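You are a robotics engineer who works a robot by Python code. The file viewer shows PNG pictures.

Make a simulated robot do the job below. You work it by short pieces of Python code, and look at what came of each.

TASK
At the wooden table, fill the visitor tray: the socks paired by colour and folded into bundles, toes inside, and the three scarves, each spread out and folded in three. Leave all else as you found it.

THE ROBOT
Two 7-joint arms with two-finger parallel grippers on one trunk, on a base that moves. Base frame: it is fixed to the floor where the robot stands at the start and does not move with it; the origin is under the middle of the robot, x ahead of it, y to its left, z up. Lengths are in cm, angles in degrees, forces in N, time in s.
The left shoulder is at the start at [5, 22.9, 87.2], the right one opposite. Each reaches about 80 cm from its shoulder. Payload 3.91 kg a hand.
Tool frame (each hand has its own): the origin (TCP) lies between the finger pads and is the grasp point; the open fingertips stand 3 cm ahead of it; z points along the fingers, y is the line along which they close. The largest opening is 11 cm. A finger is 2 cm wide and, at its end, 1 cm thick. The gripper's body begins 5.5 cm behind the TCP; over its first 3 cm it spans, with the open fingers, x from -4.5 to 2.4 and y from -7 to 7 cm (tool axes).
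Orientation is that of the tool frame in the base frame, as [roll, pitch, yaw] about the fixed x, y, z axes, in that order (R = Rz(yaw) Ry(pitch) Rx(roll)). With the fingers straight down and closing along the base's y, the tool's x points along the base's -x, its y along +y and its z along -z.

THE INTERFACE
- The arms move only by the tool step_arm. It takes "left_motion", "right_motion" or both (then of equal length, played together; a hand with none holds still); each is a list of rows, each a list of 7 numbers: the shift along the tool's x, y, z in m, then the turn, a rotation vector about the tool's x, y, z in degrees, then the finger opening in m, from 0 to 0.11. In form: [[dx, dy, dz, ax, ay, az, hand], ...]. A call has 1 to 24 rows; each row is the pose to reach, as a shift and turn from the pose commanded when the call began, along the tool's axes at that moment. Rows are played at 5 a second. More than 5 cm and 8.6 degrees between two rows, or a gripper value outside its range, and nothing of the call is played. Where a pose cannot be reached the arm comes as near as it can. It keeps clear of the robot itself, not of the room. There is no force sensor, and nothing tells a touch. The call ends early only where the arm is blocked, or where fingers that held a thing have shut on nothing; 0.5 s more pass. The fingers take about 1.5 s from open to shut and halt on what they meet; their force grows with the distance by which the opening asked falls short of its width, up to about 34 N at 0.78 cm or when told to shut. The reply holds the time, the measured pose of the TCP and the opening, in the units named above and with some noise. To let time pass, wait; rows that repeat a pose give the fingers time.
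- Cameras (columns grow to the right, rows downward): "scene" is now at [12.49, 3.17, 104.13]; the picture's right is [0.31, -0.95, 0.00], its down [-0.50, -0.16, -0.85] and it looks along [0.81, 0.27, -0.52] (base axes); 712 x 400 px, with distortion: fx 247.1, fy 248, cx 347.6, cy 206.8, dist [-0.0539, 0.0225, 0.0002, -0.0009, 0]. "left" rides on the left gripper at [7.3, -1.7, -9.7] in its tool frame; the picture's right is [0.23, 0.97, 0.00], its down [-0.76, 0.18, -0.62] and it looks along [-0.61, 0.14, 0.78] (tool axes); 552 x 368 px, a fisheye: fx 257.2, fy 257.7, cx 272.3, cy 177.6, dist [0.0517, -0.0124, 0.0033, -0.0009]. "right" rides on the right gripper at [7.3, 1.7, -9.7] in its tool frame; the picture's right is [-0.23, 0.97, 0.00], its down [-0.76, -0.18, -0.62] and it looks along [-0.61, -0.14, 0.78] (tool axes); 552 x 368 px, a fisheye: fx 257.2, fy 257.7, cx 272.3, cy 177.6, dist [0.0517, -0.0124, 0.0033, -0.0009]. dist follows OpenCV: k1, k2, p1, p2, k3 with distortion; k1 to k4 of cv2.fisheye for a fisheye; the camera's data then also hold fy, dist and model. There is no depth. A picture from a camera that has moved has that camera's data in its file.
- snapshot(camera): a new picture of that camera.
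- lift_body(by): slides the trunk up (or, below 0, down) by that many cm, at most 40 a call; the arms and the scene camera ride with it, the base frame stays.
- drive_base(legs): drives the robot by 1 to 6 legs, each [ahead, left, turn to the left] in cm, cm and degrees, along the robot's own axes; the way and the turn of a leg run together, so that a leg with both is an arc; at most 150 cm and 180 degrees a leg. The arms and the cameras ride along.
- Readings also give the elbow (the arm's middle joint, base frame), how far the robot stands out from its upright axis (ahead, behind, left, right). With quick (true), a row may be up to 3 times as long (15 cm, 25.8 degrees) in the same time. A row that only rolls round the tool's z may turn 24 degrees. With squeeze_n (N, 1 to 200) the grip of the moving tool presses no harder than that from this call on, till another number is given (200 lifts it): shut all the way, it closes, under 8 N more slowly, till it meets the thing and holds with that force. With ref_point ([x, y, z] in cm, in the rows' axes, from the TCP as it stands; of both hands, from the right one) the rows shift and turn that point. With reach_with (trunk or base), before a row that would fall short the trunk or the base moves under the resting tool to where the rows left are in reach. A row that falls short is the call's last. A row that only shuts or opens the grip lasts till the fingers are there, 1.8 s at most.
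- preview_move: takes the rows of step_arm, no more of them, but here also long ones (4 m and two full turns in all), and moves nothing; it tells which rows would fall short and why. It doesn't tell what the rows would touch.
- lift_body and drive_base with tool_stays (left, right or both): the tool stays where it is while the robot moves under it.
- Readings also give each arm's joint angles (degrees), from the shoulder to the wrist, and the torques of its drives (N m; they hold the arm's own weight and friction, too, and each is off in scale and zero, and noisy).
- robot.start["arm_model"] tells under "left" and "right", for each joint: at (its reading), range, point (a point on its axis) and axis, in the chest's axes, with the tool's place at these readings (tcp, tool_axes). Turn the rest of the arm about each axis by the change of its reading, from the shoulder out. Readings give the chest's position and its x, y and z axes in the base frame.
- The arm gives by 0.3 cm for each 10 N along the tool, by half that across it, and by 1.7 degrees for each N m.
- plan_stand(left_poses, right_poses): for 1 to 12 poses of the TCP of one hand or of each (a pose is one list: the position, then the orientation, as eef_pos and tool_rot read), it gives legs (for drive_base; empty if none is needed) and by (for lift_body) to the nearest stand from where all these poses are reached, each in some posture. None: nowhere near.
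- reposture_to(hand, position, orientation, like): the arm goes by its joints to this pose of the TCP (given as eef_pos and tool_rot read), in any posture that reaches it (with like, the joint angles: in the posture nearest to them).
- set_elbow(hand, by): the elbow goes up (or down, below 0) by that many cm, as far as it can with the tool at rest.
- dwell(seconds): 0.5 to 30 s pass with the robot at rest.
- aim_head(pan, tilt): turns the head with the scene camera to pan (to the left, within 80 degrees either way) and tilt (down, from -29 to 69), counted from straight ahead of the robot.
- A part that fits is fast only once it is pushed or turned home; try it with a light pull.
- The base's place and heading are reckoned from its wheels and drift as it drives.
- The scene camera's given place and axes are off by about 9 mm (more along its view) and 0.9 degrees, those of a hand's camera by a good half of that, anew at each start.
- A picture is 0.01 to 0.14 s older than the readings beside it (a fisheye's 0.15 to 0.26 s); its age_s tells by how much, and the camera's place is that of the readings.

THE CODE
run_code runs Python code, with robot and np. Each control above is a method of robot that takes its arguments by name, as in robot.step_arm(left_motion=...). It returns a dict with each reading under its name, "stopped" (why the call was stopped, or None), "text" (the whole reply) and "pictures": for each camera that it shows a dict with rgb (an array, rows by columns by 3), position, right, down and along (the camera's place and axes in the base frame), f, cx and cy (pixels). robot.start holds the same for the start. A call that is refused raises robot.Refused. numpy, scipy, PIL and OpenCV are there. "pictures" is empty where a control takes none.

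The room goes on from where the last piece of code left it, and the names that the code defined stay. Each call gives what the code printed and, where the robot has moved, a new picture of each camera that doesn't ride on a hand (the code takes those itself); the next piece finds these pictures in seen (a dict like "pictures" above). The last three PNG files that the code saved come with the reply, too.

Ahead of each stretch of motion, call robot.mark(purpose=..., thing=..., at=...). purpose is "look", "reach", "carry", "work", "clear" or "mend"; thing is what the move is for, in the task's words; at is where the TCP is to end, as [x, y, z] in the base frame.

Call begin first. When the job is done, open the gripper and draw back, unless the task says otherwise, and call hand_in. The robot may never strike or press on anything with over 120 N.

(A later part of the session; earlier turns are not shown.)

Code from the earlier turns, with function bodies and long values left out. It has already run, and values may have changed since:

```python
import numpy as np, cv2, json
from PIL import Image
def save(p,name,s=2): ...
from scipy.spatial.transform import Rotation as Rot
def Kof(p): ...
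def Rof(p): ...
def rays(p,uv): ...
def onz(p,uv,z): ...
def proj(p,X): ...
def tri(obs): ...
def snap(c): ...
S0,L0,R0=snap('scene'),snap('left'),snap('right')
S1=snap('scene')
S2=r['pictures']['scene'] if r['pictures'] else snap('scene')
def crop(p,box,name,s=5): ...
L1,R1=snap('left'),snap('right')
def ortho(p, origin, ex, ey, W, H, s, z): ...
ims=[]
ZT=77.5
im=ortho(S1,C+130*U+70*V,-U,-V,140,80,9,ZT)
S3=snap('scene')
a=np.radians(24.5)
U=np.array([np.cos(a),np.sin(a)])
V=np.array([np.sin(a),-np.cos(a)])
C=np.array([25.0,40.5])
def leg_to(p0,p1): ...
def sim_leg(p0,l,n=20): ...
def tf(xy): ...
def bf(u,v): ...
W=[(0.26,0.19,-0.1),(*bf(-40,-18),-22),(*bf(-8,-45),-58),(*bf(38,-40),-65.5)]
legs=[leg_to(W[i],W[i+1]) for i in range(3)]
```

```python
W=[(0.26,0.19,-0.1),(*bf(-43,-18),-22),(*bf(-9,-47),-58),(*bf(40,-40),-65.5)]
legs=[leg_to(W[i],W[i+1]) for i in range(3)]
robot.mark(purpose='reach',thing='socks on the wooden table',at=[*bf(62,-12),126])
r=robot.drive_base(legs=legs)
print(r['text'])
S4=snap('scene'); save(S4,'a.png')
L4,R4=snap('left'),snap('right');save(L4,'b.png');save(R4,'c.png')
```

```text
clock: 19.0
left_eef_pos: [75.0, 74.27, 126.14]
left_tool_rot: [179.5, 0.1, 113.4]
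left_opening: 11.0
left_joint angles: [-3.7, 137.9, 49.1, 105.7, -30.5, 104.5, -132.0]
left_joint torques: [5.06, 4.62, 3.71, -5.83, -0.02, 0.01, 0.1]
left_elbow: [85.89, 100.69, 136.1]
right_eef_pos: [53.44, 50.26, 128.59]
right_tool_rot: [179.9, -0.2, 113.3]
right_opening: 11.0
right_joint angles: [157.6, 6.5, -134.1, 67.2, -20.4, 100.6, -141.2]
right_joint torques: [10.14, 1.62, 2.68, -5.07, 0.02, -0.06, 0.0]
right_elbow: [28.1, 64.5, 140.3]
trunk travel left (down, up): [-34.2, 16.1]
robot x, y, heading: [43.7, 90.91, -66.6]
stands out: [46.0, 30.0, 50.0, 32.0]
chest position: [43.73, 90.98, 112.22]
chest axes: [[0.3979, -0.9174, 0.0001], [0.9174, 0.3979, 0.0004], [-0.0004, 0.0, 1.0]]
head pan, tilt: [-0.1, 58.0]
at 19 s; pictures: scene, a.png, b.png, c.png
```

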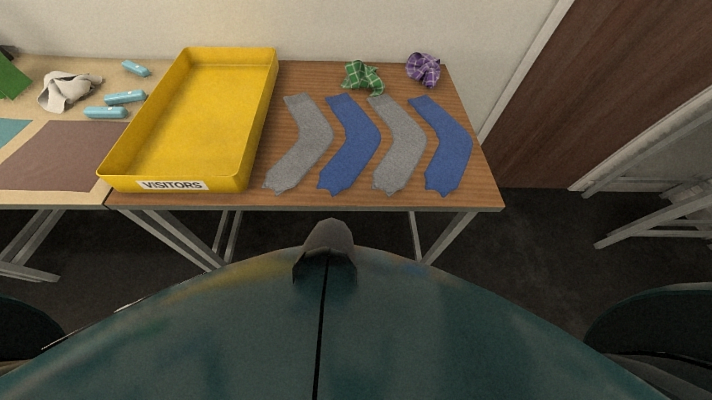

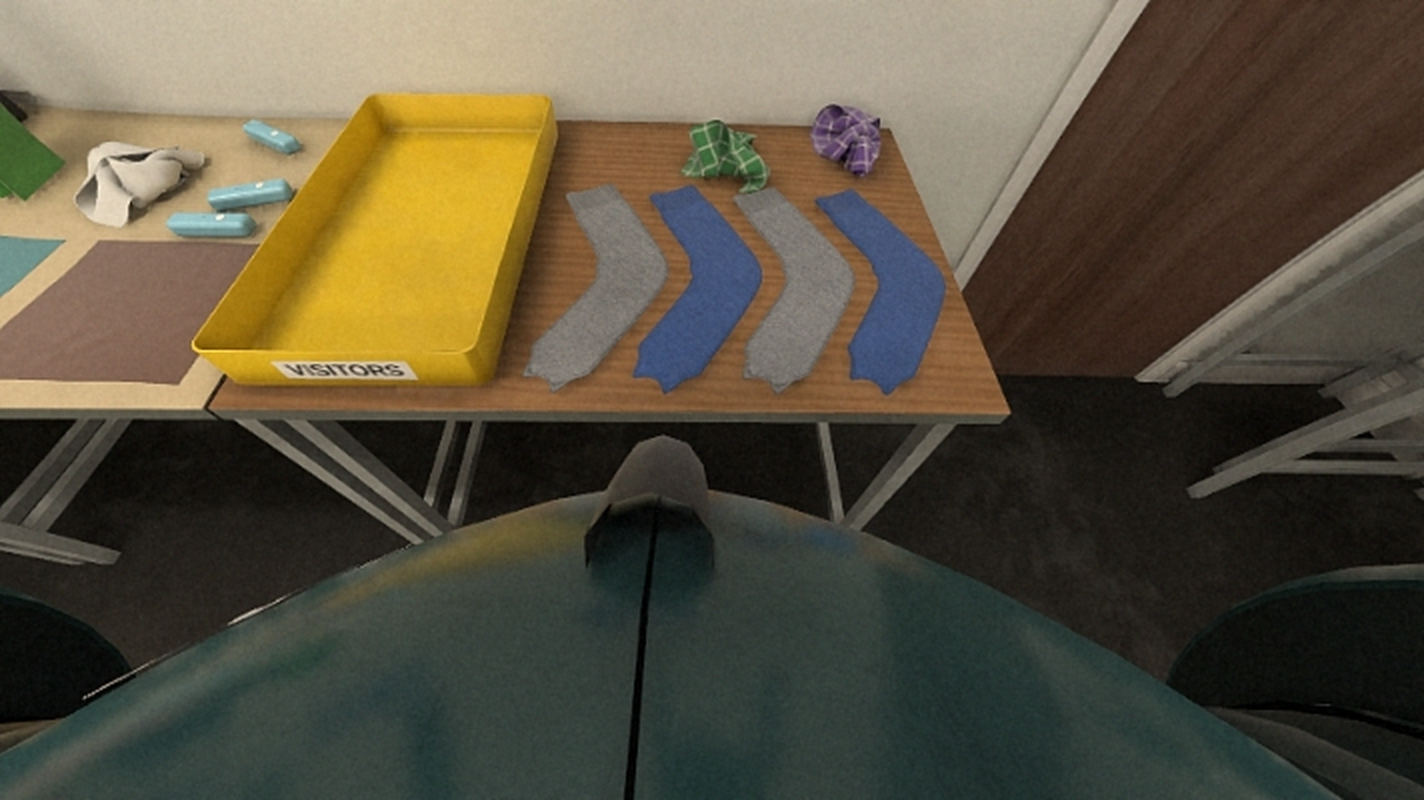

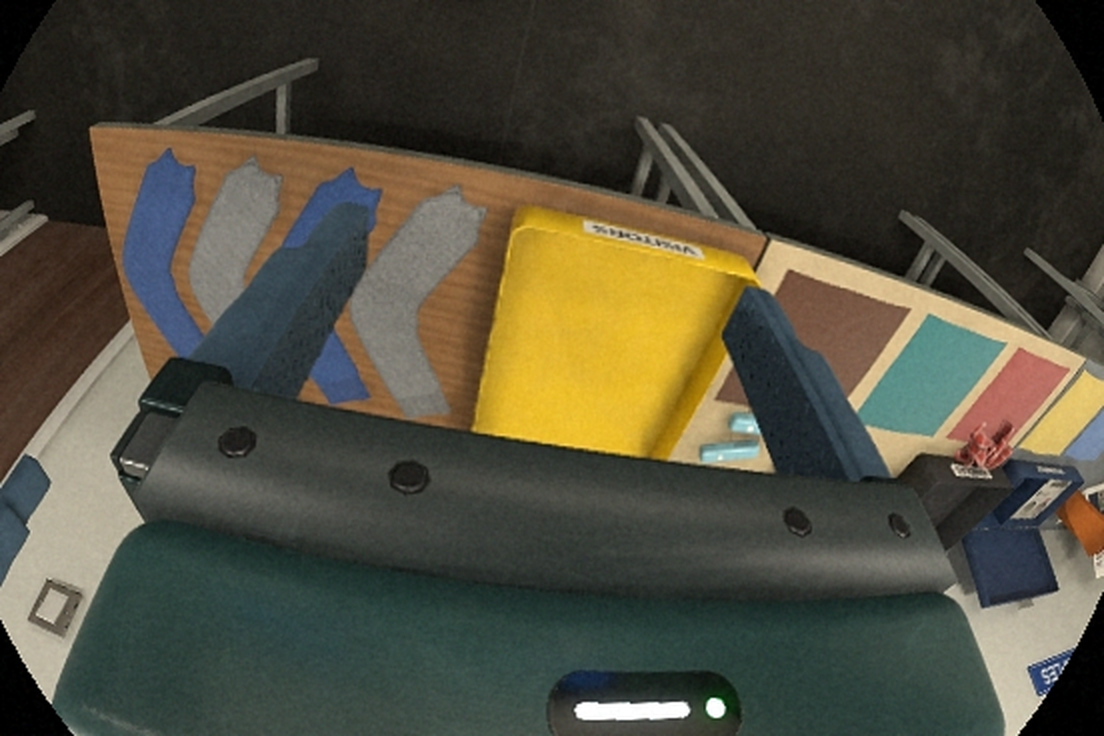

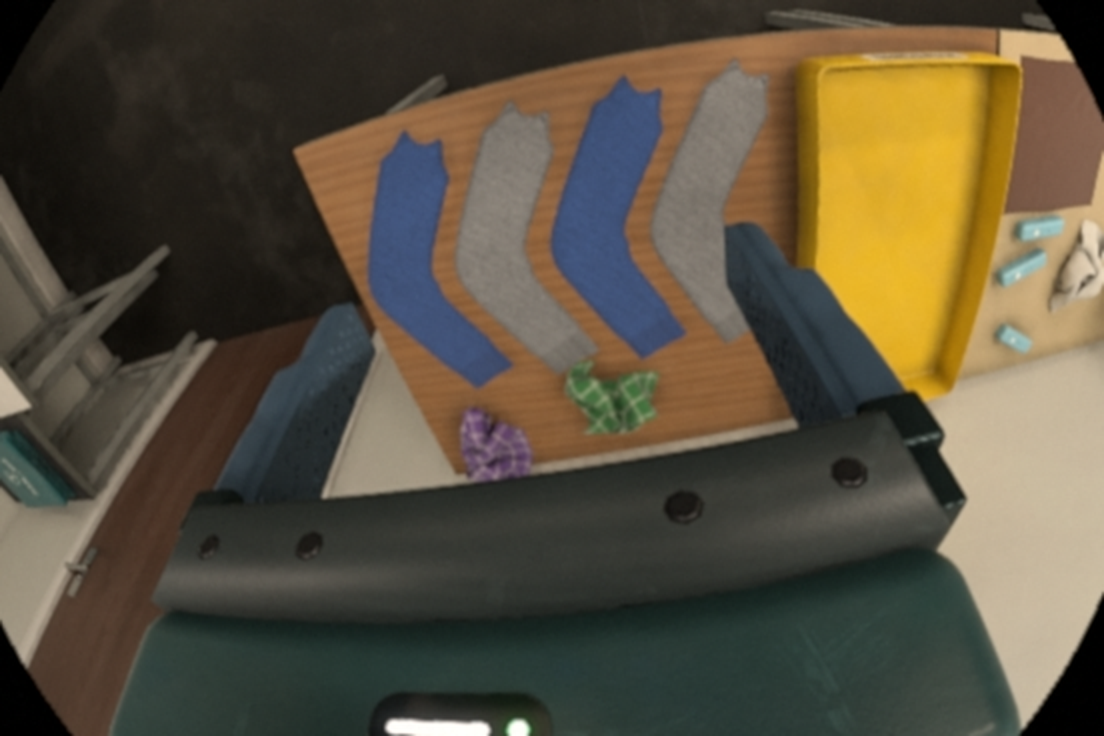

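```python
crop(L4,(430,190,552,310),'a.png',8)
print('corners',onz(S4,[(504.5,206.5),(104,204.5),(445,64.5)],ZT), tf(onz(S4,[(504.5,206.5),(104,204.5),(445,64.5)],ZT)))
print('corner tri',tri([(S4,(504.5,206.5)),(L4,(45,63.5)),(R4,(147,75))]))
print('corner tri',tri([(S4,(104,204.5)),(L4,(384.5,118)),(R4,(499,15))]))
print('legs feet',tf(onz(L4,[(158,32),(320,60)],0)))
print('red',tf(onz(L4,[(494,222)],ZT+2)))
im=ortho(S4,C+110*U+70*V,-U,-V,120,80,10,ZT); Image.fromarray(im).save('b.png')
```

```text
corners [[ 26.39  39.65  77.5 ]
 [112.43  76.17  77.5 ]
 [ 51.18 -16.2   77.5 ]] [[ 0.92  1.35]
 [94.35  3.8 ]
 [ 0.31 62.45]]
corner tri (array([23.71, 36.56, 74.87]), [1.38, 0.45, 0.97])
corner tri (array([110.99,  75.89,  77.4 ]), [1.0, 0.56, 1.03])
legs feet [[ 3.57  6.54]
 [89.72  6.91]]
red [[170.98  31.46]]
at 19 s; pictures: a.png, b.png
```

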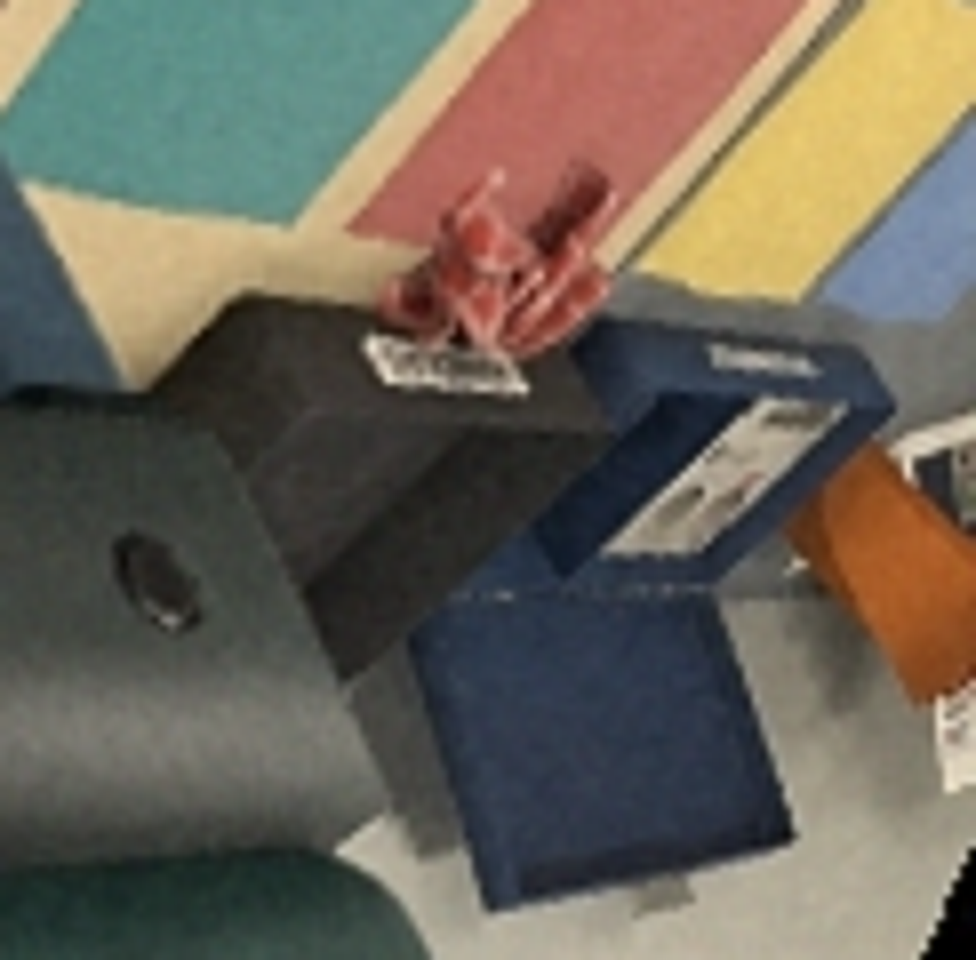

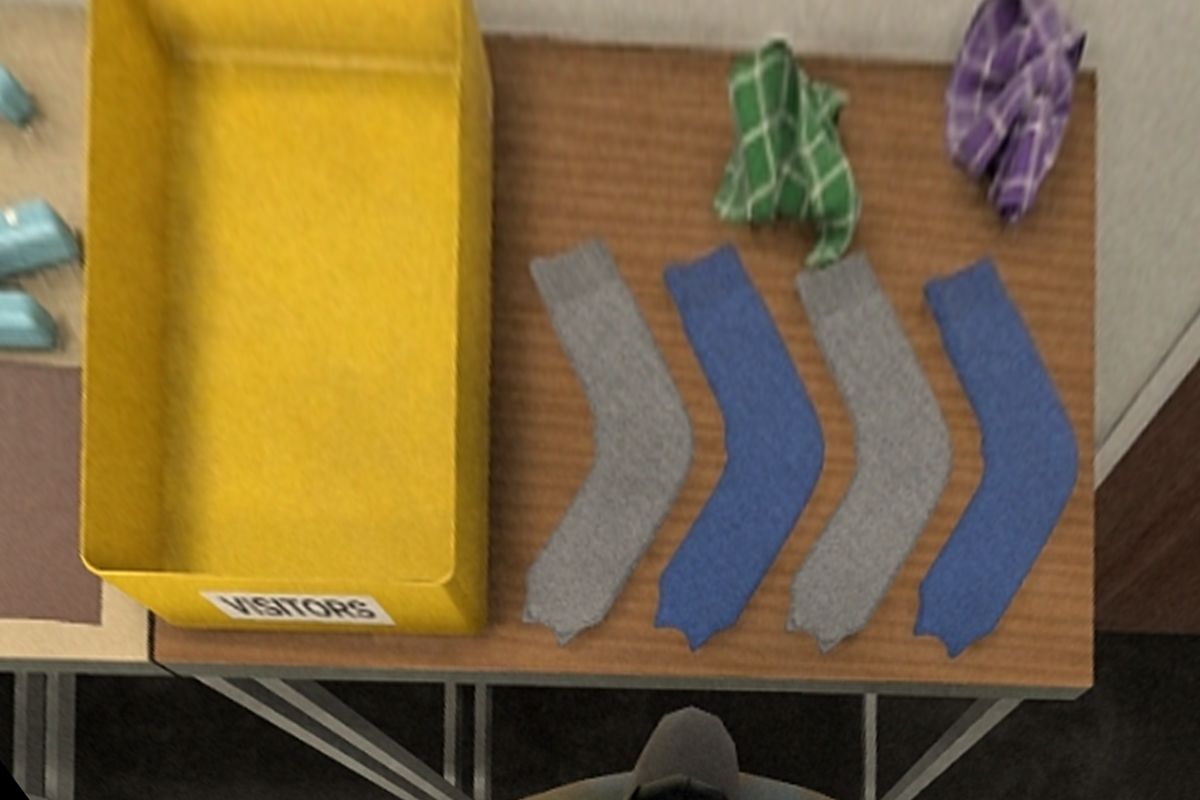

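```python
st=r
def Rrpy(e): return Rot.from_euler('xyz',e,degrees=True).as_matrix()
def tips(pos,rot,op):
    Rm=Rrpy(rot);o=op/2
    return np.array([np.array(pos)+Rm@np.array([x,s*(o+y),3]) for s in(1,-1) for x,y in[(1,0),(1,1),(-1,1),(-1,0)]])
def cropm(p,c,pts=None,h=25,s=10):
    x0,y0=int(c[0]-h),int(c[1]-h)
    im=np.array(Image.fromarray(p['rgb']).crop((x0,y0,x0+2*h,y0+2*h)).resize((2*h*s,2*h*s),Image.BICUBIC))
    im=np.clip(255*(im/255.)**0.6,0,255).astype(np.uint8)
    if pts is not None:
        for i,q in enumerate(pts):
            xy=(int((q[0]-x0+.5)*s),int((q[1]-y0+.5)*s));cv2.circle(im,xy,3,(255,0,0),-1);cv2.putText(im,str(i),xy,0,0.5,(255,255,0),1)
    cv2.putText(im,f'{x0},{y0}',(3,14),0,0.5,(255,0,255),1)
    return im
s0=robot.start
TL=tips(s0['left_eef_pos'],s0['left_tool_rot'],11);TR=tips(s0['right_eef_pos'],s0['right_tool_rot'],11)
row=[]
for T in(TL,TR):
    uv=proj(S0,T)
    for k in(0,4): row.append(cropm(S0,uv[k:k+4].mean(0),uv,h=22,s=8))
row2=[]
for p,T in((L0,TL),(R0,TR)):
    uv=proj(p,T)
    for k in(0,4): row2.append(cropm(p,uv[k:k+4].mean(0),uv,h=22,s=8))
Image.fromarray(np.vstack([np.hstack(row),np.hstack(row2)])).save('a.png')
```

```text
at 19 s; pictures: a.png
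```

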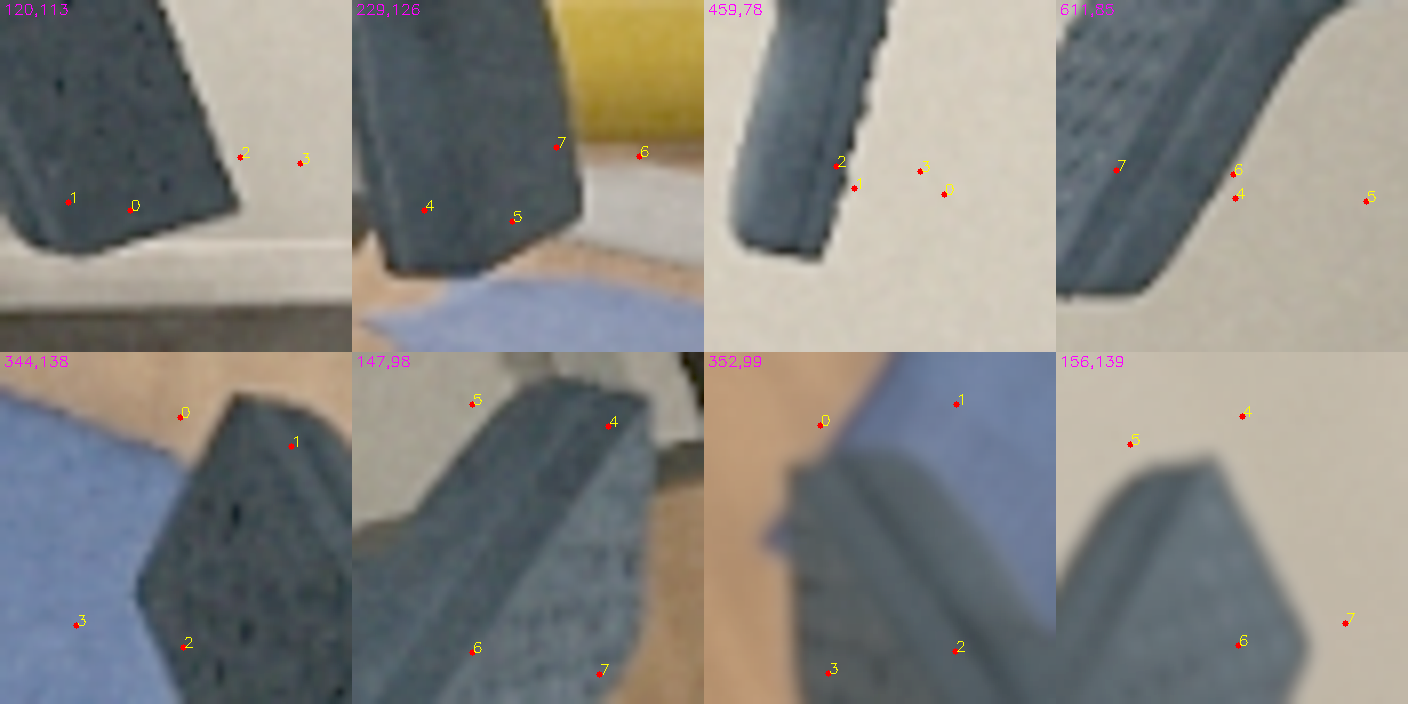

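```python
from scipy.optimize import least_squares
views={'S0':(S0,'scene',0),'S1':(S1,'scene',0),'S2':(S2,'scene',0),'S3':(S3,'scene',0),'L0':(L0,'left',0),'L1':(L1,'left',0),'R0':(R0,'right',0),'R1':(R1,'right',0),'S4':(S4,'scene',1),'L4':(L4,'left',1),'R4':(R4,'right',1)}
def feat(im):
    f=im.astype(np.float32)+8; return cv2.GaussianBlur((f[...,0]-f[...,2])/f.sum(2),(0,0),1.5)
O=C+110*U+70*V
ref=feat(ortho(S4,O,-U,-V,120,80,10,ZT))
fp=[(532,260),(600,238),(666,268),(734,243),(924,285),(992,256),(563,640),(695,645),(826,645),(953,650),(1088,684),(1094,70),(820,445),(690,445),(950,450),(985,460)]
obs=[];h=32
tiles=[]
for n,(p,cam,g) in views.items():
    oi=ortho(p,O,-U,-V,120,80,10,ZT).copy();f=np.pad(feat(oi),100,mode='edge')
    for i,(x,y) in enumerate(fp):
        t=ref[y-h:y+h+1,x-h:x+h+1];m=45
        w=f[y+100-h-m:y+100+h+m+1,x+100-h-m:x+100+h+m+1]
        res=cv2.matchTemplate(w,t,cv2.TM_CCOEFF_NORMED);_,mx,_,loc=cv2.minMaxLoc(res)
        if mx>0.9 and 0<loc[0]<2*m and 0<loc[1]<2*m:
            xx,yy=x+loc[0]-m,y+loc[1]-m
            P=O-U*xx/10-V*yy/10
            obs.append((n,i,proj(p,[*P,ZT])[0]))
print({n:sum(o[0]==n for o in obs) for n in views})
fobs=[('S0',TL[0],(130.1,144.4)),('S0',TL[3],(149.5,138.75)),('S0',TL[4],(233,159.75)),('S0',TR[0],(473.25,110.1)),('S0',TR[7],(598,118)),
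('L0',TL[0],(372.9,142.75)),('L0',TL[3],(360.4,167.25)),('L0',TL[4],(183.5,103.25)),('L0',TL[7],(182,134.1)),('R0',TR[0],(362,112.75)),('R0',TR[4],(175.25,151.6)),('R0',TR[7],(187.25,175.1))]
def corr(p,e,od=None):
    Rm=Rof(p);R2=Rm@Rot.from_rotvec(np.radians(e[3:6])).as_matrix();pos=np.array(p['position'])+Rm@e[:3]
    if od is not None:
        Rz=Rot.from_euler('z',od[2],degrees=True).as_matrix();c=np.array([43.7,90.9,0]);pos=Rz@(pos-c)+c+np.array([od[0],od[1],0]);R2=Rz@R2
    q=dict(p);q['position']=pos;q['right'],q['down'],q['along']=R2.T;return q
ci={'scene':0,'left':6,'right':12}
def resid(x,full=False):
    cams={n:corr(p,x[ci[c]:ci[c]+6],x[18:21] if g==0 else None) for n,(p,c,g) in views.items()}
    cams0={n:corr(views[n][0],x[ci[views[n][1]]:ci[views[n][1]]+6]) for n in('S0','L0','R0')}
    P=np.c_[x[22:].reshape(-1,2),np.full(len(fp),x[21]+0.3)];P[10:12,2]-=0.3
    r1=np.array([proj(cams[n],P[i])[0]-uv for n,i,uv in obs])
    r2=np.array([(proj(cams0[n],X)[0]-uv) for n,X,uv in fobs])
    if full: return r1,r2
    w=np.array([3 if n=='S0' else 1.2 for n,_,_ in fobs])[:,None]
    pr=np.r_[x[:3]/0.6,x[3:6]/0.6,x[6:9]/0.35,x[9:12]/0.35,x[12:15]/0.35,x[15:18]/0.35,x[18:21]/3]
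    return np.r_[r1.ravel()/0.8,(r2/w).ravel(),pr]
x0=np.r_[np.zeros(21),ZT,np.array([O-U*x/10-V*y/10 for x,y in fp]).ravel()]
sol=least_squares(resid,x0,loss='soft_l1');x=sol.x
print('scene',x[:6],'left',x[6:12],'right',x[12:18],'odo',x[18:21],'z',x[21])
r1,r2=resid(x,True);print(np.median(np.abs(r1)),np.abs(r1).max());print(r2)
print(x[22:].reshape(-1,2))
```

```text
{'S0': 13, 'S1': 15, 'S2': 14, 'S3': 15, 'L0': 3, 'L1': 12, 'R0': 7, 'R1': 10, 'S4': 16, 'L4': 10, 'R4': 15}
scene [ 0.33 -0.52 -0.4   0.08  1.44 -0.58] left [-0.19  0.1   0.19 -0.29 -0.64 -0.21] right [ 0.26 -0.24 -0.15 -0.06  0.14  0.04] odo [-1.77 -1.39 -0.11] z 77.90169951349117
0.23589265844550766 19.834696345596768
[[-4.   -1.6 ]
 [-1.62 -1.96]
 [-4.28 -1.23]
 [ 2.96  1.68]
 [-0.88  0.95]
 [ 0.23  0.14]
 [-0.66  1.86]
 [ 0.33 -0.74]
 [ 0.43 -0.  ]
 [-1.72 -0.71]
 [-0.34 -0.95]
 [ 0.74  0.85]]
[[ 92.65  23.78]
 [ 87.49  18.62]
 [ 80.48  18.52]
 [ 75.31  13.08]
 [ 56.58   8.39]
 [ 51.27   2.43]
 [ 74.56  56.4 ]
 [ 62.54  51.26]
 [ 50.63  45.64]
 [ 38.76  40.54]
 [ 24.68  37.78]
 [ 49.96 -20.02]
 [ 59.49  27.41]
 [ 71.26  33.15]
 [ 47.34  21.95]
 [ 43.66  21.36]]
at 19 s; pictures: none, as the robot has not moved
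```

```python
CAL={'scene':x[:6].copy(),'left':x[6:12].copy(),'right':x[12:18].copy()}
ZT=77.7
C=np.array([24.68,37.78]);a=np.radians(23.6);U=np.array([np.cos(a),np.sin(a)]);V=np.array([np.sin(a),-np.cos(a)])
def snap(c):
    global st
    r=robot.snapshot(camera=c); return corr(r['pictures'][c],CAL[c])
# work frame W: X=v (into the table), Y=u (to the left), Z up from the table top
def RW(): return np.array([[V[0],U[0],0],[V[1],U[1],0],[0,0,1.]])
def w2b(P): return np.array(P,float)@RW().T+np.array([*C,ZT])
def b2w(P): return (np.array(P,float)-np.array([*C,ZT]))@RW()
def pw(p,uv,h=0): return b2w(onz(p,uv,ZT+h))
def top(p,name=None,X=(-5,68),Y=(-5,100),s=12,h=0.3,grid=True,pts=None):
    im=ortho(p,C+Y[1]*U+X[1]*V,-U,-V,Y[1]-Y[0],X[1]-X[0],s,ZT+h).copy()
    if grid:
        st_=5 if s>=16 else 10
        for xx in range(int(np.ceil(X[0]/st_))*st_,int(X[1])+1,st_):
            for yy in range(int(np.ceil(Y[0]/st_))*st_,int(Y[1])+1,st_):
                cv2.drawMarker(im,(int(round((Y[1]-yy)*s)),int(round((X[1]-xx)*s))),(0,255,255),cv2.MARKER_CROSS,7,1)
            cv2.putText(im,f'X{xx}',(2,int((X[1]-xx)*s)+4),0,0.45,(0,255,255),1)
        for yy in range(int(np.ceil(Y[0]/st_))*st_,int(Y[1])+1,st_): cv2.putText(im,f'Y{yy}',(int((Y[1]-yy)*s)-14,im.shape[0]-4),0,0.45,(0,255,255),1)
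    if pts is not None:
        for q in pts: cv2.circle(im,(int((Y[1]-q[1])*s),int((X[1]-q[0])*s)),4,(255,0,0),-1)
    if name: Image.fromarray(im).save(name)
    return im
S4c=snap('scene');R4c=snap('right');L4c=snap('left')
top(S4c,'a.png');top(R4c,'b.png')
AM=robot.start['arm_model']
def fk(h,q):
    m=AM[h];Rm=np.eye(3);t=np.zeros(3);pts=[];axs=[]
    for i in range(7):
        p=np.array(m['point'][i]);ax=np.array(m['axis'][i]);ax=ax/np.linalg.norm(ax)
        pts.append(Rm@p+t);axs.append(Rm@ax)
        Ri=Rot.from_rotvec(ax*np.radians(q[i]-m['at'][i])).as_matrix()
        t=Rm@(p-Ri@p)+t;Rm=Rm@Ri
    return Rm@np.array(m['tcp'])+t,Rm@np.array(m['tool_axes']).T,np.array(pts),np.array(axs)
def ik(h,P,Rm,q0,it=80):
    q=np.array(q0,float);rg=np.array(AM[h]['range'])
    for k in range(it):
        p,Rc,pts,axs=fk(h,q);e=np.r_[P-p,Rot.from_matrix(Rm@Rc.T).as_rotvec()*20]
        if np.linalg.norm(e)<0.03:break
        J=np.r_[np.cross(axs,p-pts).T,axs.T*20]
        dq=np.degrees(J.T@np.linalg.solve(J@J.T+4*np.eye(6),e));dq*=min(1,15/np.abs(dq).max())
        q=np.clip(q+dq,rg[:,0]+2,rg[:,1]-2)
    return q,np.linalg.norm(e)
print(b2w([*st['robot x, y, heading'][:2],0]))
print('tray rim',[ (b2w(tri(o)[0]),tri(o)[1]) for o in ([(S4c,(236.5,175)),(L4c,(257,113)),(R4c,(409.5,32))],[(S4c,(97,173)),(R4c,(508,31))],[(S4c,(186,48)),(R4c,(475,194))])])
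```

```text
[-41.07  38.7  -77.7 ]
tray rim [(array([ 2.96, 60.59,  7.13]), [0.14, 0.24, 0.18]), (array([ 2.92, 89.71,  7.47]), [0.08, 0.08]), (array([57.55, 90.7 ,  6.74]), [0.22, 0.22])]
at 19 s; pictures: a.png, b.png
```

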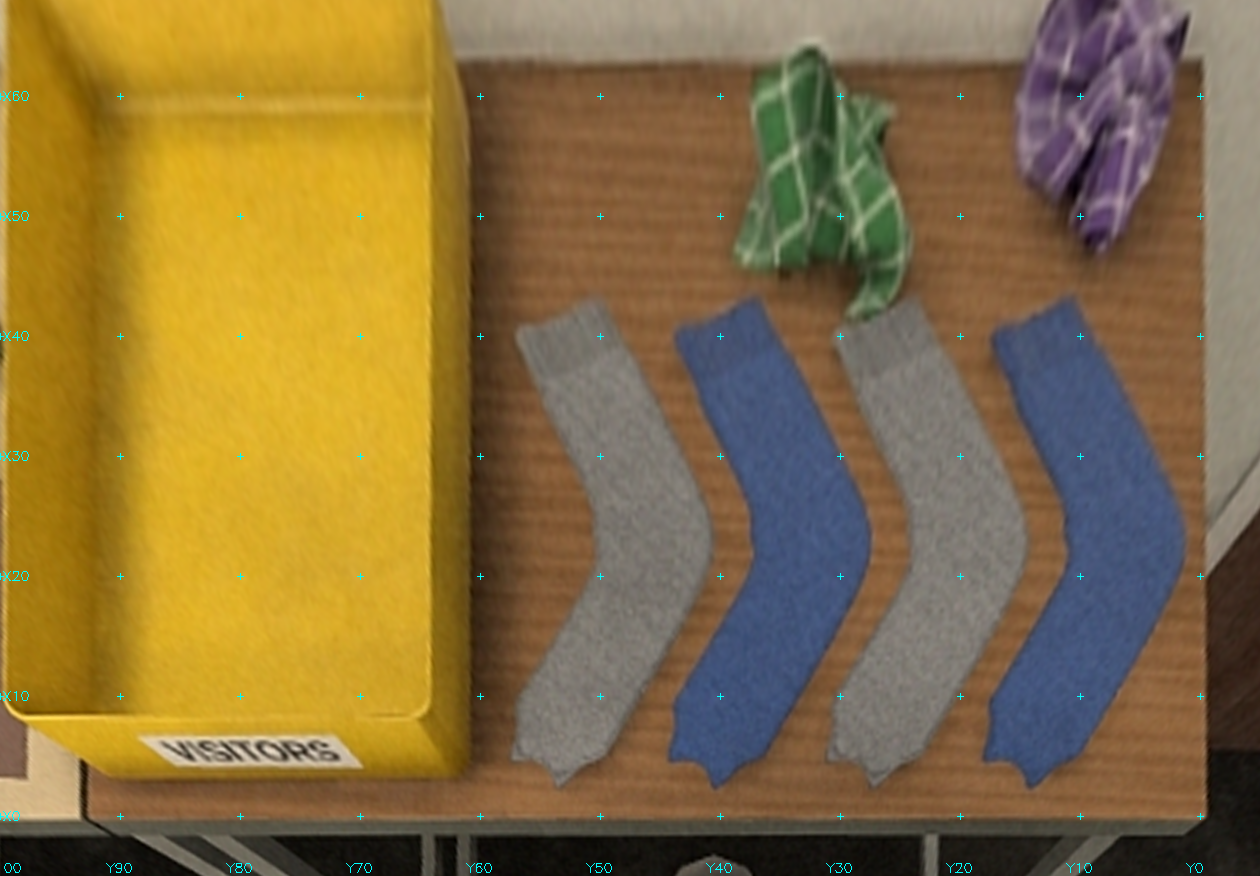

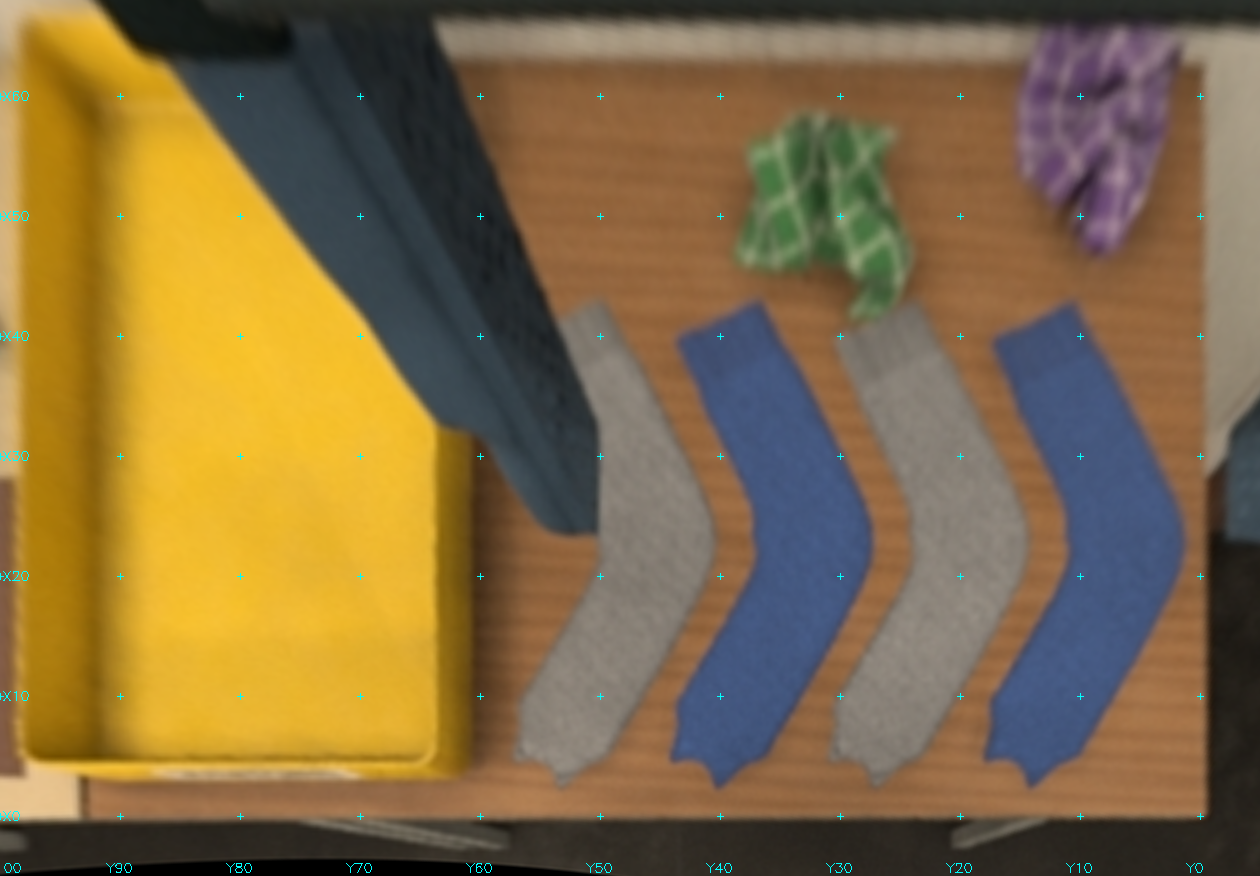

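```python
st=robot.snapshot(camera='scene')
print(st.keys())
def pose(h,s=None):
    s=s or st; return np.array(s[h+'_eef_pos'],float),Rrpy(s[h+'_tool_rot'])
def relrow(P0,R0_,P,Rm,op): return [*map(float,R0_.T@(P-P0)/100),*map(float,np.degrees(Rot.from_matrix(R0_.T@Rm).as_rotvec())),float(op)/100]
st=r if 'left_eef_pos' not in st else st
P0,Rr=pose('left');cp=np.array(st['chest position']);CA=np.array(st['chest axes']).T
for z in (-30,-15):
  for xx in (26,22,18,14,10):
    P=cp+CA@np.array([xx,5,z])
    pr=robot.preview_move(left_motion=[relrow(P0,Rr,cp+CA@np.array([32,8,z]),Rr,3),relrow(P0,Rr,P,Rr,3)])
    print(z,xx,pr['text'][:400])
```

```text
dict_keys(['stopped', 'text', 'taken', 'pictures'])
-30 26 left hand would fall short: row 1, 2 (row 1: joint 1, 2 at its end (1 is at the shoulder); short by 9.4 cm and 0.0 degrees; another posture of the arm reaches the last pose; with reach_with the robot looks for a place from which the rows are in reach)
-30 22 left hand would fall short: row 1, 2 (row 1: joint 1, 2 at its end (1 is at the shoulder); short by 9.4 cm and 0.0 degrees; another posture of the arm reaches the last pose; with reach_with the robot looks for a place from which the rows are in reach)
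-30 18 left hand would fall short: row 1, 2 (row 1: joint 1, 2 at its end (1 is at the shoulder); short by 9.4 cm and 0.0 degrees; no clear posture reaches the last pose from here; it does with the base -7.1 cm ahead and 7.1 to the left; it does with the tool turned by [28.0, 12.0, 0.0] degrees about the base axes; with reach_with the robot looks for a place from which the rows are in reach)
-30 14 left hand would fall short: row 1, 2 (row 1: joint 1, 2 at its end (1 is at the shoulder); short by 9.4 cm and 0.0 degrees; no clear posture reaches the last pose from here; it does with the base -10.0 cm ahead and 0.0 to the left; with reach_with the robot looks for a place from which the rows are in reach)
-30 10 left hand would fall short: row 1, 2 (row 1: joint 1, 2 at its end (1 is at the shoulder); short by 9.4 cm and 0.0 degrees; no clear posture reaches the last pose from here; it does with the base -14.1 cm ahead and 14.1 to the left; with reach_with the robot looks for a place from which the rows are in reach)
-15 26 left hand would fall short: row 1, 2 (row 1: joint 1, 2 at its end (1 is at the shoulder); short by 1.7 cm and 0.0 degrees; another posture of the arm reaches the last pose; with reach_with the robot looks for a place from which the rows are in reach)
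-15 22 left hand would fall short: row 1, 2 (row 1: joint 1, 2 at its end (1 is at the shoulder); short by 1.7 cm and 0.0 degrees; the last pose is in reach with the trunk moved by 15.0 cm; with reach_with the robot looks for a place from which the rows are in reach)
-15 18 left hand would fall short: row 1, 2 (row 1: joint 1, 2 at its end (1 is at the shoulder); short by 1.7 cm and 0.0 degrees; no clear posture reaches the last pose from here; it does with the base -7.1 cm ahead and 7.1 to the left; it does with the tool turned by [28.0, 12.0, 0.0] degrees about the base axes; with reach_with the robot looks for a place from which the rows are in reach)
-15 14 left hand would fall short: row 1, 2 (row 1: joint 1, 2 at its end (1 is at the shoulder); short by 1.7 cm and 0.0 degrees; no clear posture reaches the last pose from here; it does with the base -10.0 cm ahead and 0.0 to the left and the trunk moved by -15.0; with reach_with the robot looks for a place from which the rows are in reach)
-15 10 left hand would fall short: row 1, 2 (row 1: joint 1, 2 at its end (1 is at the shoulder); short by 1.7 cm and 0.0 degrees; no clear posture reaches the last pose from here; it does with the base -20.0 cm ahead and 0.0 to the left; with reach_with the robot looks for a place from which the rows are in reach)
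at 19 s; pictures: scene
```

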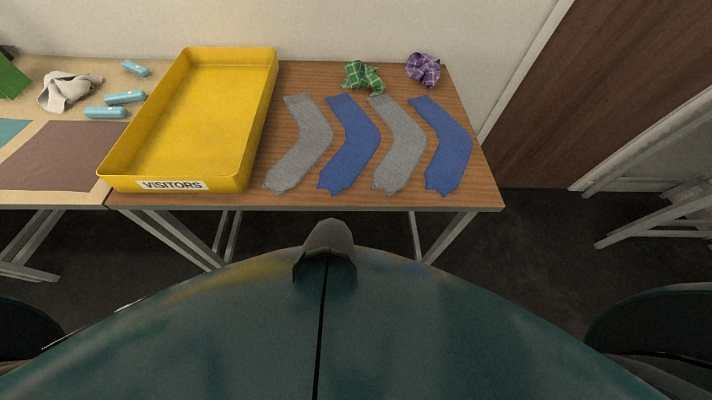

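```python
st=r
RD=np.array([[-1,0,0],[0,1,0],[0,0,-1.]])
def ori(yaw=0,tilt=0,side=0):
    # work frame; yaw about Z, tilt: fingers lean ahead (about the closing axis), side: fingers lean to the left
    return Rot.from_euler('z',yaw,degrees=True).as_matrix()@Rot.from_euler('y',-tilt,degrees=True).as_matrix()@Rot.from_euler('x',side,degrees=True).as_matrix()@RD
def tcp_of_tip(T,Rm): return np.array(T,float)-3*Rm[:,2]
def sols(h,P,Rm,chest,n=60,seed=0):
    rs=np.random.RandomState(seed);rg=np.array(AM[h]['range']);out=[]
    for i in range(n):
        q,e=ik(h,P-np.array(chest),Rm,rs.uniform(rg[:,0]*0.8,rg[:,1]*0.8),60)
        if e<0.1: out.append((np.min(np.minimum(q-rg[:,0],rg[:,1]-q)),q,fk(h,q)[2][3]+np.array(chest)))
    return sorted(out,key=lambda t:-t[0])
ch=(-23,39,26)
for h,T,Rm in [('right',(39,12.6,0),ori(25,20)),('right',(39,52,0),ori(25,25)),('left',(7,13.3,0),ori(-27,0)),('left',(7,53,0),ori(-27,0)),('right',(39,12.6,0),ori(205,-20)),('left',(7,13.3,0),ori(153,0))]:
    print(h,T)
    for m,q,e in sols(h,tcp_of_tip(T,Rm),Rm,ch,30)[:5]: print('  ',round(m),np.round(q),np.round(e))
```

```text
right (39, 12.6, 0)
   44 [  92.   44. -103.   75.   92.  -59.    7.] [ 6. -4. 26.]
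   28 [ 57.  35. -41.  75.  56. -87.  -2.] [ 5. -0. 13.]
   27 [ 56.  34. -40.  75.  55. -88.  -2.] [ 5. -0. 13.]
   24 [ 54.  31. -33.  75.  50. -91.  -5.] [ 5.  1. 11.]
   21 [ 51.  27. -26.  75.  43. -94.  -8.] [ 5.  3. 10.]
right (39, 52, 0)
   10 [ 85. -13. -95.  42.  76. -62.  34.] [12. 25. 23.]
   10 [  81.  -13.  -85.   41. -114.   66. -148.] [11. 25. 21.]
   10 [ 79. -13. -81.  41.  62. -68.  31.] [11. 25. 21.]
   7 [ 71. -16. -61.  41.  42. -74.  26.] [10. 26. 17.]
   7 [  95.  -16. -121.   42.  -76.   52. -146.] [11. 26. 28.]
left (7, 13.3, 0)
left (7, 53, 0)
   9 [ 82.  46. -91. 135.  81. -89.  62.] [ 5. 83. 23.]
   9 [  95.   45. -104.  135.  -96.   80. -117.] [ 5. 83. 27.]
   7 [  56.   42.  -65.  135.   73. -108.   58.] [ 3. 81. 13.]
   3 [-63. 143.  52. 135.  91. -61.  64.] [ 5. 79. 37.]
   3 [  51.   40.  -59.  135. -109.  112. -124.] [ 2. 81. 11.]
right (39, 12.6, 0)
   48 [ 81.  44. -85.  75. -98.  67.   6.] [ 5. -4. 22.]
   40 [  70.   42.  -67.   75. -108.   75.    4.] [ 5. -3. 19.]
   30 [  59.   36.  -46.   75. -121.   85.   -1.] [ 5. -1. 14.]
   15 [  48.   19.  -13.   75. -148.  100.  -15.] [5. 6. 8.]
   11 [ 110.   36. -136.   75.  -63.   43.    1.] [ 7. -1. 33.]
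left (7, 13.3, 0)
at 19 s; pictures: none, as the robot has not moved
```

```python
L0c=corr(L0,CAL['left'])
for z in (10,25,40,60): print(z,onz(L0c,[(235,4),(270,6)],z))
# table legs
for uv in [(158,31),(150,31),(320,60),(326,60)]: print(pw(L4c,[uv],-ZT))
print('leg top',b2w(tri([(S4c,(470,212)),(L4c,(86,62))])[0]))
def wrist_ok(h,Pw,Rw,stance,zc):
    # best joint margin for the first four joints, analytic over the swivel
    th=np.radians(stance[2]);Rz=np.array([[np.cos(th),-np.sin(th),0],[np.sin(th),np.cos(th),0],[0,0,1]])
    Wp=Rz.T@(Pw-19*Rw[:,2]-np.array([stance[0],stance[1],zc]));tz=Rz.T@Rw[:,2];sg=1 if h=='left' else -1
    S=np.array([5,22.9*sg,0]);d=Wp-S;D=np.linalg.norm(d);l1,l2=31.07,30.07
    if D>59.5 or D<22: return -abs(D-59.5) if D>59.5 else D-22,None
    n=d/D;a_=(l1*l1-l2*l2+D*D)/(2*D);rr=np.sqrt(l1*l1-a_*a_)
    e1=np.cross([0,0,1],n)*sg;e1/=np.linalg.norm(e1);e2=np.cross(n,e1)*sg
    ph=np.radians(np.arange(-60,61,10));E=S+a_*n+rr*(np.cos(ph)[:,None]*e1+np.sin(ph)[:,None]*e2)
    ua=(E-S)/l1;j2=np.degrees(np.arcsin(ua[:,1]*sg));j1=np.degrees(np.arctan2(ua[:,0],-ua[:,2]));fa=(Wp-E)/l2;j6=np.degrees(np.arccos(fa@tz))
    m=np.minimum.reduce([j2+23,115-j6,170-j1,j1+66,(E[:,2]+zc-12)*3]);i=np.argmax(m)
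    return min(m[i],(60.5-D)*4),E[i]
def sockposes(y,hz,ft): 
    Rn=ori(-27,0);Rf=ori(25,ft);return (tcp_of_tip((7,13.3+y,hz),Rn),Rn),(tcp_of_tip((39,12.6+y,hz),Rf),Rf)
for name,ys in(('blue',(0,26.4)),('grey',(13.2,39.6))):
  res=[]
  for near in('left','right'):
    far='right' if near=='left' else 'left'
    for Xr in(-23,-27,-31):
      for Yr in range(10,66,3):
        for yaw in range(-40,41,10):
            m=99
            for y in ys:
                for hz in(0,15):
                    n_,f_=sockposes(y,hz,25)
                    m=min(m,wrist_ok(near,*n_,(Xr,Yr,yaw),26)[0],wrist_ok(far,*f_,(Xr,Yr,yaw),26)[0])
            res.append((round(m,1),near,Xr,Yr,yaw))
  res.sort(reverse=True)
  for Xr in(-23,-27,-31):
    for near in('left','right'): print(name,[q for q in res if q[2]==Xr and q[1]==near][:4])
```

```text
10 [[25.52  7.15 10.  ]
 [23.79 19.62 10.  ]]
25 [[24.81  9.08 25.  ]
 [23.34 19.7  25.  ]]
40 [[24.09 11.01 40.  ]
 [22.88 19.77 40.  ]]
60 [[23.14 13.59 60.  ]
 [22.27 19.87 60.  ]]
[[  4.7    3.22 -77.7 ]]
[[  5.07  -1.4  -77.7 ]]
[[  4.46  89.61 -77.7 ]]
[[  3.59  92.68 -77.7 ]]
leg top [  4.95   2.26 -13.28]
blue [(np.float64(12.0), 'left', -23, 10, 30), (np.float64(10.7), 'left', -23, 16, 20), (np.float64(9.2), 'left', -23, 22, 10), (np.float64(8.2), 'left', -23, 28, 0)]
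blue [(np.float64(-0.4), 'right', -23, 37, -30), (np.float64(-0.4), 'right', -23, 31, -20), (np.float64(-1.1), 'right', -23, 43, -40), (np.float64(-1.4), 'right', -23, 13, -20)]
blue [(np.float64(4.4), 'left', -27, 13, 30), (np.float64(4.0), 'left', -27, 19, 20), (np.float64(3.5), 'left', -27, 25, 10), (np.float64(-0.3), 'left', -27, 31, 0)]
blue [(np.float64(-1.0), 'right', -27, 19, -30), (np.float64(-1.3), 'right', -27, 16, -20), (np.float64(-1.5), 'right', -27, 13, -10), (np.float64(-1.6), 'right', -27, 10, 0)]
blue [(np.float64(-1.1), 'left', -31, 40, 0), (np.float64(-1.4), 'left', -31, 37, 10), (np.float64(-1.6), 'left', -31, 13, 30), (np.float64(-1.7), 'left', -31, 34, 20)]
blue [(np.float64(-1.4), 'right', -31, 16, -10), (np.float64(-1.7), 'right', -31, 19, -20), (np.float64(-1.8), 'right', -31, 22, -30), (np.float64(-1.9), 'right', -31, 25, -40)]
grey [(np.float64(9.9), 'left', -23, 34, 10), (np.float64(9.8), 'left', -23, 28, 20), (np.float64(9.6), 'left', -23, 19, 40), (np.float64(8.8), 'left', -23, 25, 30)]
grey [(np.float64(-0.2), 'right', -23, 55, -40), (np.float64(-0.9), 'right', -23, 49, -30), (np.float64(-1.0), 'right', -23, 40, -10), (np.float64(-1.0), 'right', -23, 19, 10)]
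grey [(np.float64(6.2), 'left', -27, 25, 30), (np.float64(5.9), 'left', -27, 31, 20), (np.float64(5.2), 'left', -27, 19, 40), (np.float64(4.2), 'left', -27, 37, 10)]
grey [(np.float64(-1.4), 'right', -27, 34, -40), (np.float64(-1.9), 'right', -27, 31, -30), (np.float64(-2.3), 'right', -27, 28, -20), (np.float64(-2.5), 'right', -27, 25, -10)]
grey [(np.float64(-1.0), 'left', -31, 43, 30), (np.float64(-1.2), 'left', -31, 40, 40), (np.float64(-1.6), 'left', -31, 34, 20), (np.float64(-1.8), 'left', -31, 40, 10)]
grey [(np.float64(-2.4), 'right', -31, 28, -10), (np.float64(-2.5), 'right', -31, 31, -20), (np.float64(-2.6), 'right', -31, 37, -40), (np.float64(-2.6), 'right', -31, 34, -30)]
at 19 s; pictures: none, as the robot has not moved
```

```python
im=Image.fromarray(np.clip(255*(L0['rgb']/255.)**0.45,0,255).astype(np.uint8)).crop((120,0,440,70)).resize((1440,315),Image.BICUBIC)
im2=np.clip(255*(ortho(L0c,(60,50),(0,-1),(-1,0),100,50,14.4,15)/255.)**0.45,0,255).astype(np.uint8).copy()
for xx in range(10,60,10):
    for yy in range(-40,50,10): cv2.drawMarker(im2,(int((50-yy)*14.4),int((60-xx)*14.4)),(0,255,255),0,8,1);cv2.putText(im2,f'{xx},{yy}',(int((50-yy)*14.4),int((60-xx)*14.4)),0,0.4,(255,255,0),1)
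Image.fromarray(np.vstack([np.array(im),im2])).save('a.png')
```

```text
at 19 s; pictures: a.png
```

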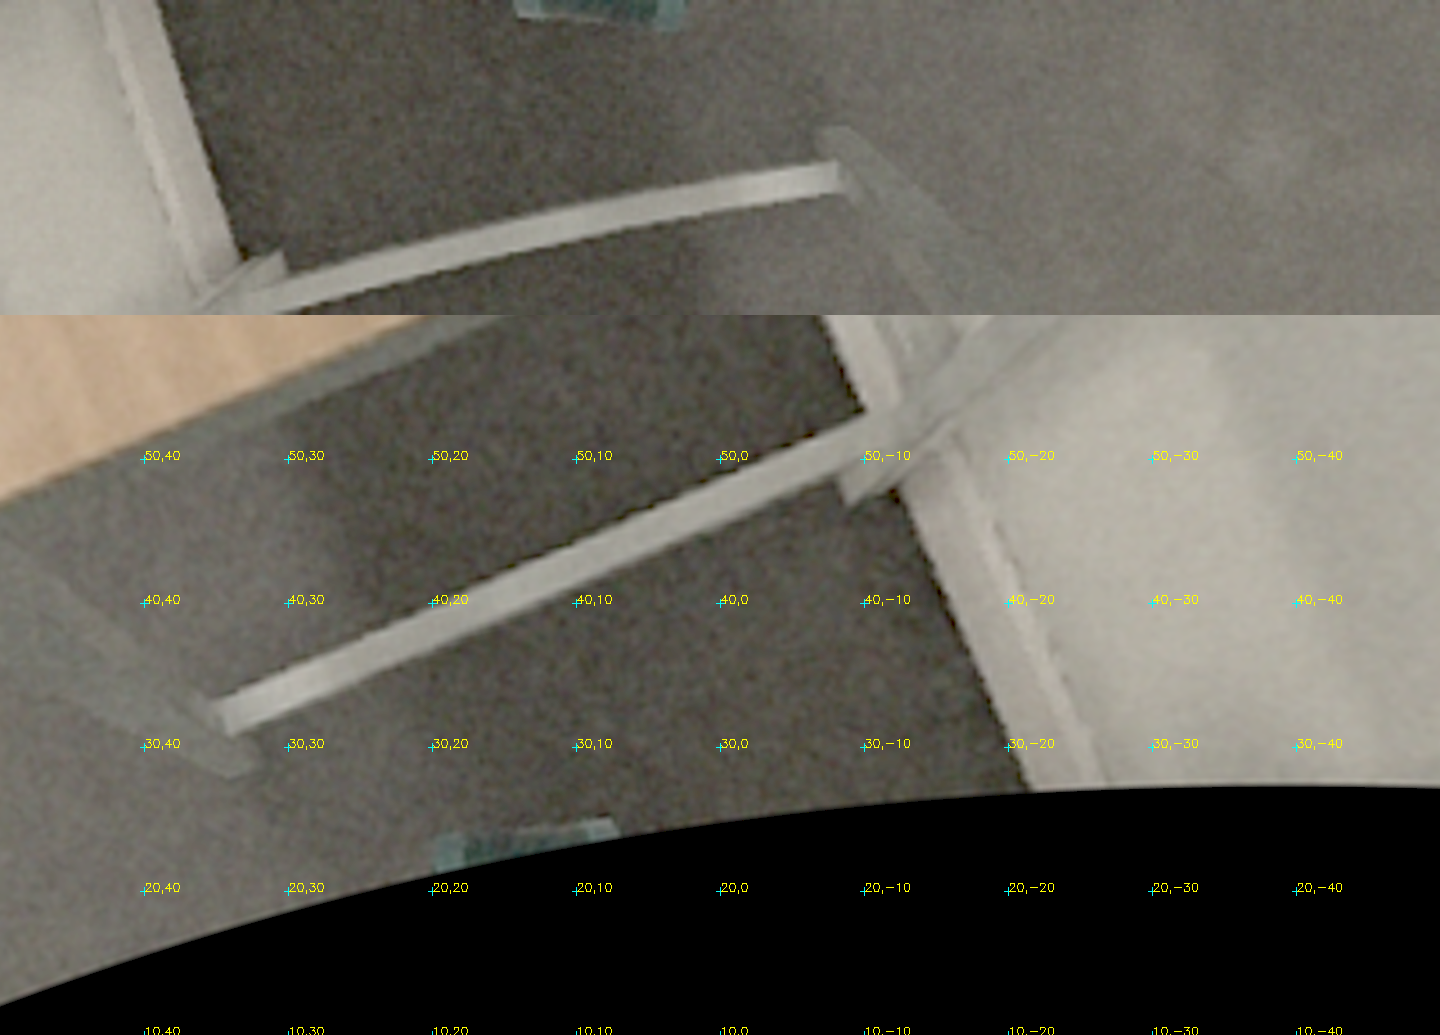

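```python
HD=23.6-90
def drive_to(X,Y,yaw=0,**k):
    global st
    p0=st['robot x, y, heading'];p1=(*w2b([X,Y,0])[:2],HD+yaw)
    st=robot.drive_base(legs=[leg_to(p0,p1)],**k);sync();print('stopped',st['stopped'],'at',stance());return st
def stance(): p=st['robot x, y, heading'];return np.r_[b2w([p[0],p[1],0])[:2],p[2]-HD,st['chest position'][2]-ZT]
CMD={};OP={'left':11.,'right':11.}
def sync(hs=('left','right')):
    for h in hs: CMD[h]=pose(h)
def mark(purpose,thing,T): robot.mark(purpose=purpose,thing=thing,at=[float(v) for v in w2b(np.array(T,float)+[0,0,3])])
mark('reach','blue sock',(18,22,40))
drive_to(-23.5,29,0)
st=robot.lift_body(by=-7)
st=robot.aim_head(pan=0,tilt=46);sync()
print(st['text'],stance())
S=snap('scene');top(S,'a.png')
```

```text
stopped None at [-24.17  29.12   0.5   34.53]
clock: 23.5
left_eef_pos: [73.28, 54.89, 119.16]
left_tool_rot: [179.6, 0.1, 113.9]
left_opening: 11.0
left_joint angles: [-3.7, 137.8, 49.2, 105.7, -30.5, 104.6, -131.9]
left_joint torques: [5.02, 4.15, 3.79, -5.87, -0.01, 0.02, 0.07]
left_elbow: [83.99, 81.39, 129.11]
right_eef_pos: [51.89, 30.71, 121.61]
right_tool_rot: [-180.0, -0.2, 113.8]
right_opening: 11.0
right_joint angles: [157.7, 6.4, -134.1, 67.2, -20.3, 100.6, -141.2]
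right_joint torques: [9.88, 1.55, 2.72, -5.48, -0.02, -0.02, -0.04]
right_elbow: [26.38, 44.71, 133.3]
trunk travel left (down, up): [-27.2, 23.1]
robot x, y, heading: [41.69, 71.54, -65.9]
stands out: [46.0, 30.0, 50.0, 32.0]
chest position: [41.88, 71.33, 105.19]
chest axes: [[0.4049, -0.9144, 0.0], [0.9144, 0.4049, 0.0], [0.0, 0.0, 1.0]]
head pan, tilt: [-0.1, 46.1] [-24.13  29.1    0.5   27.49]
at 23 s; pictures: scene, a.png
```

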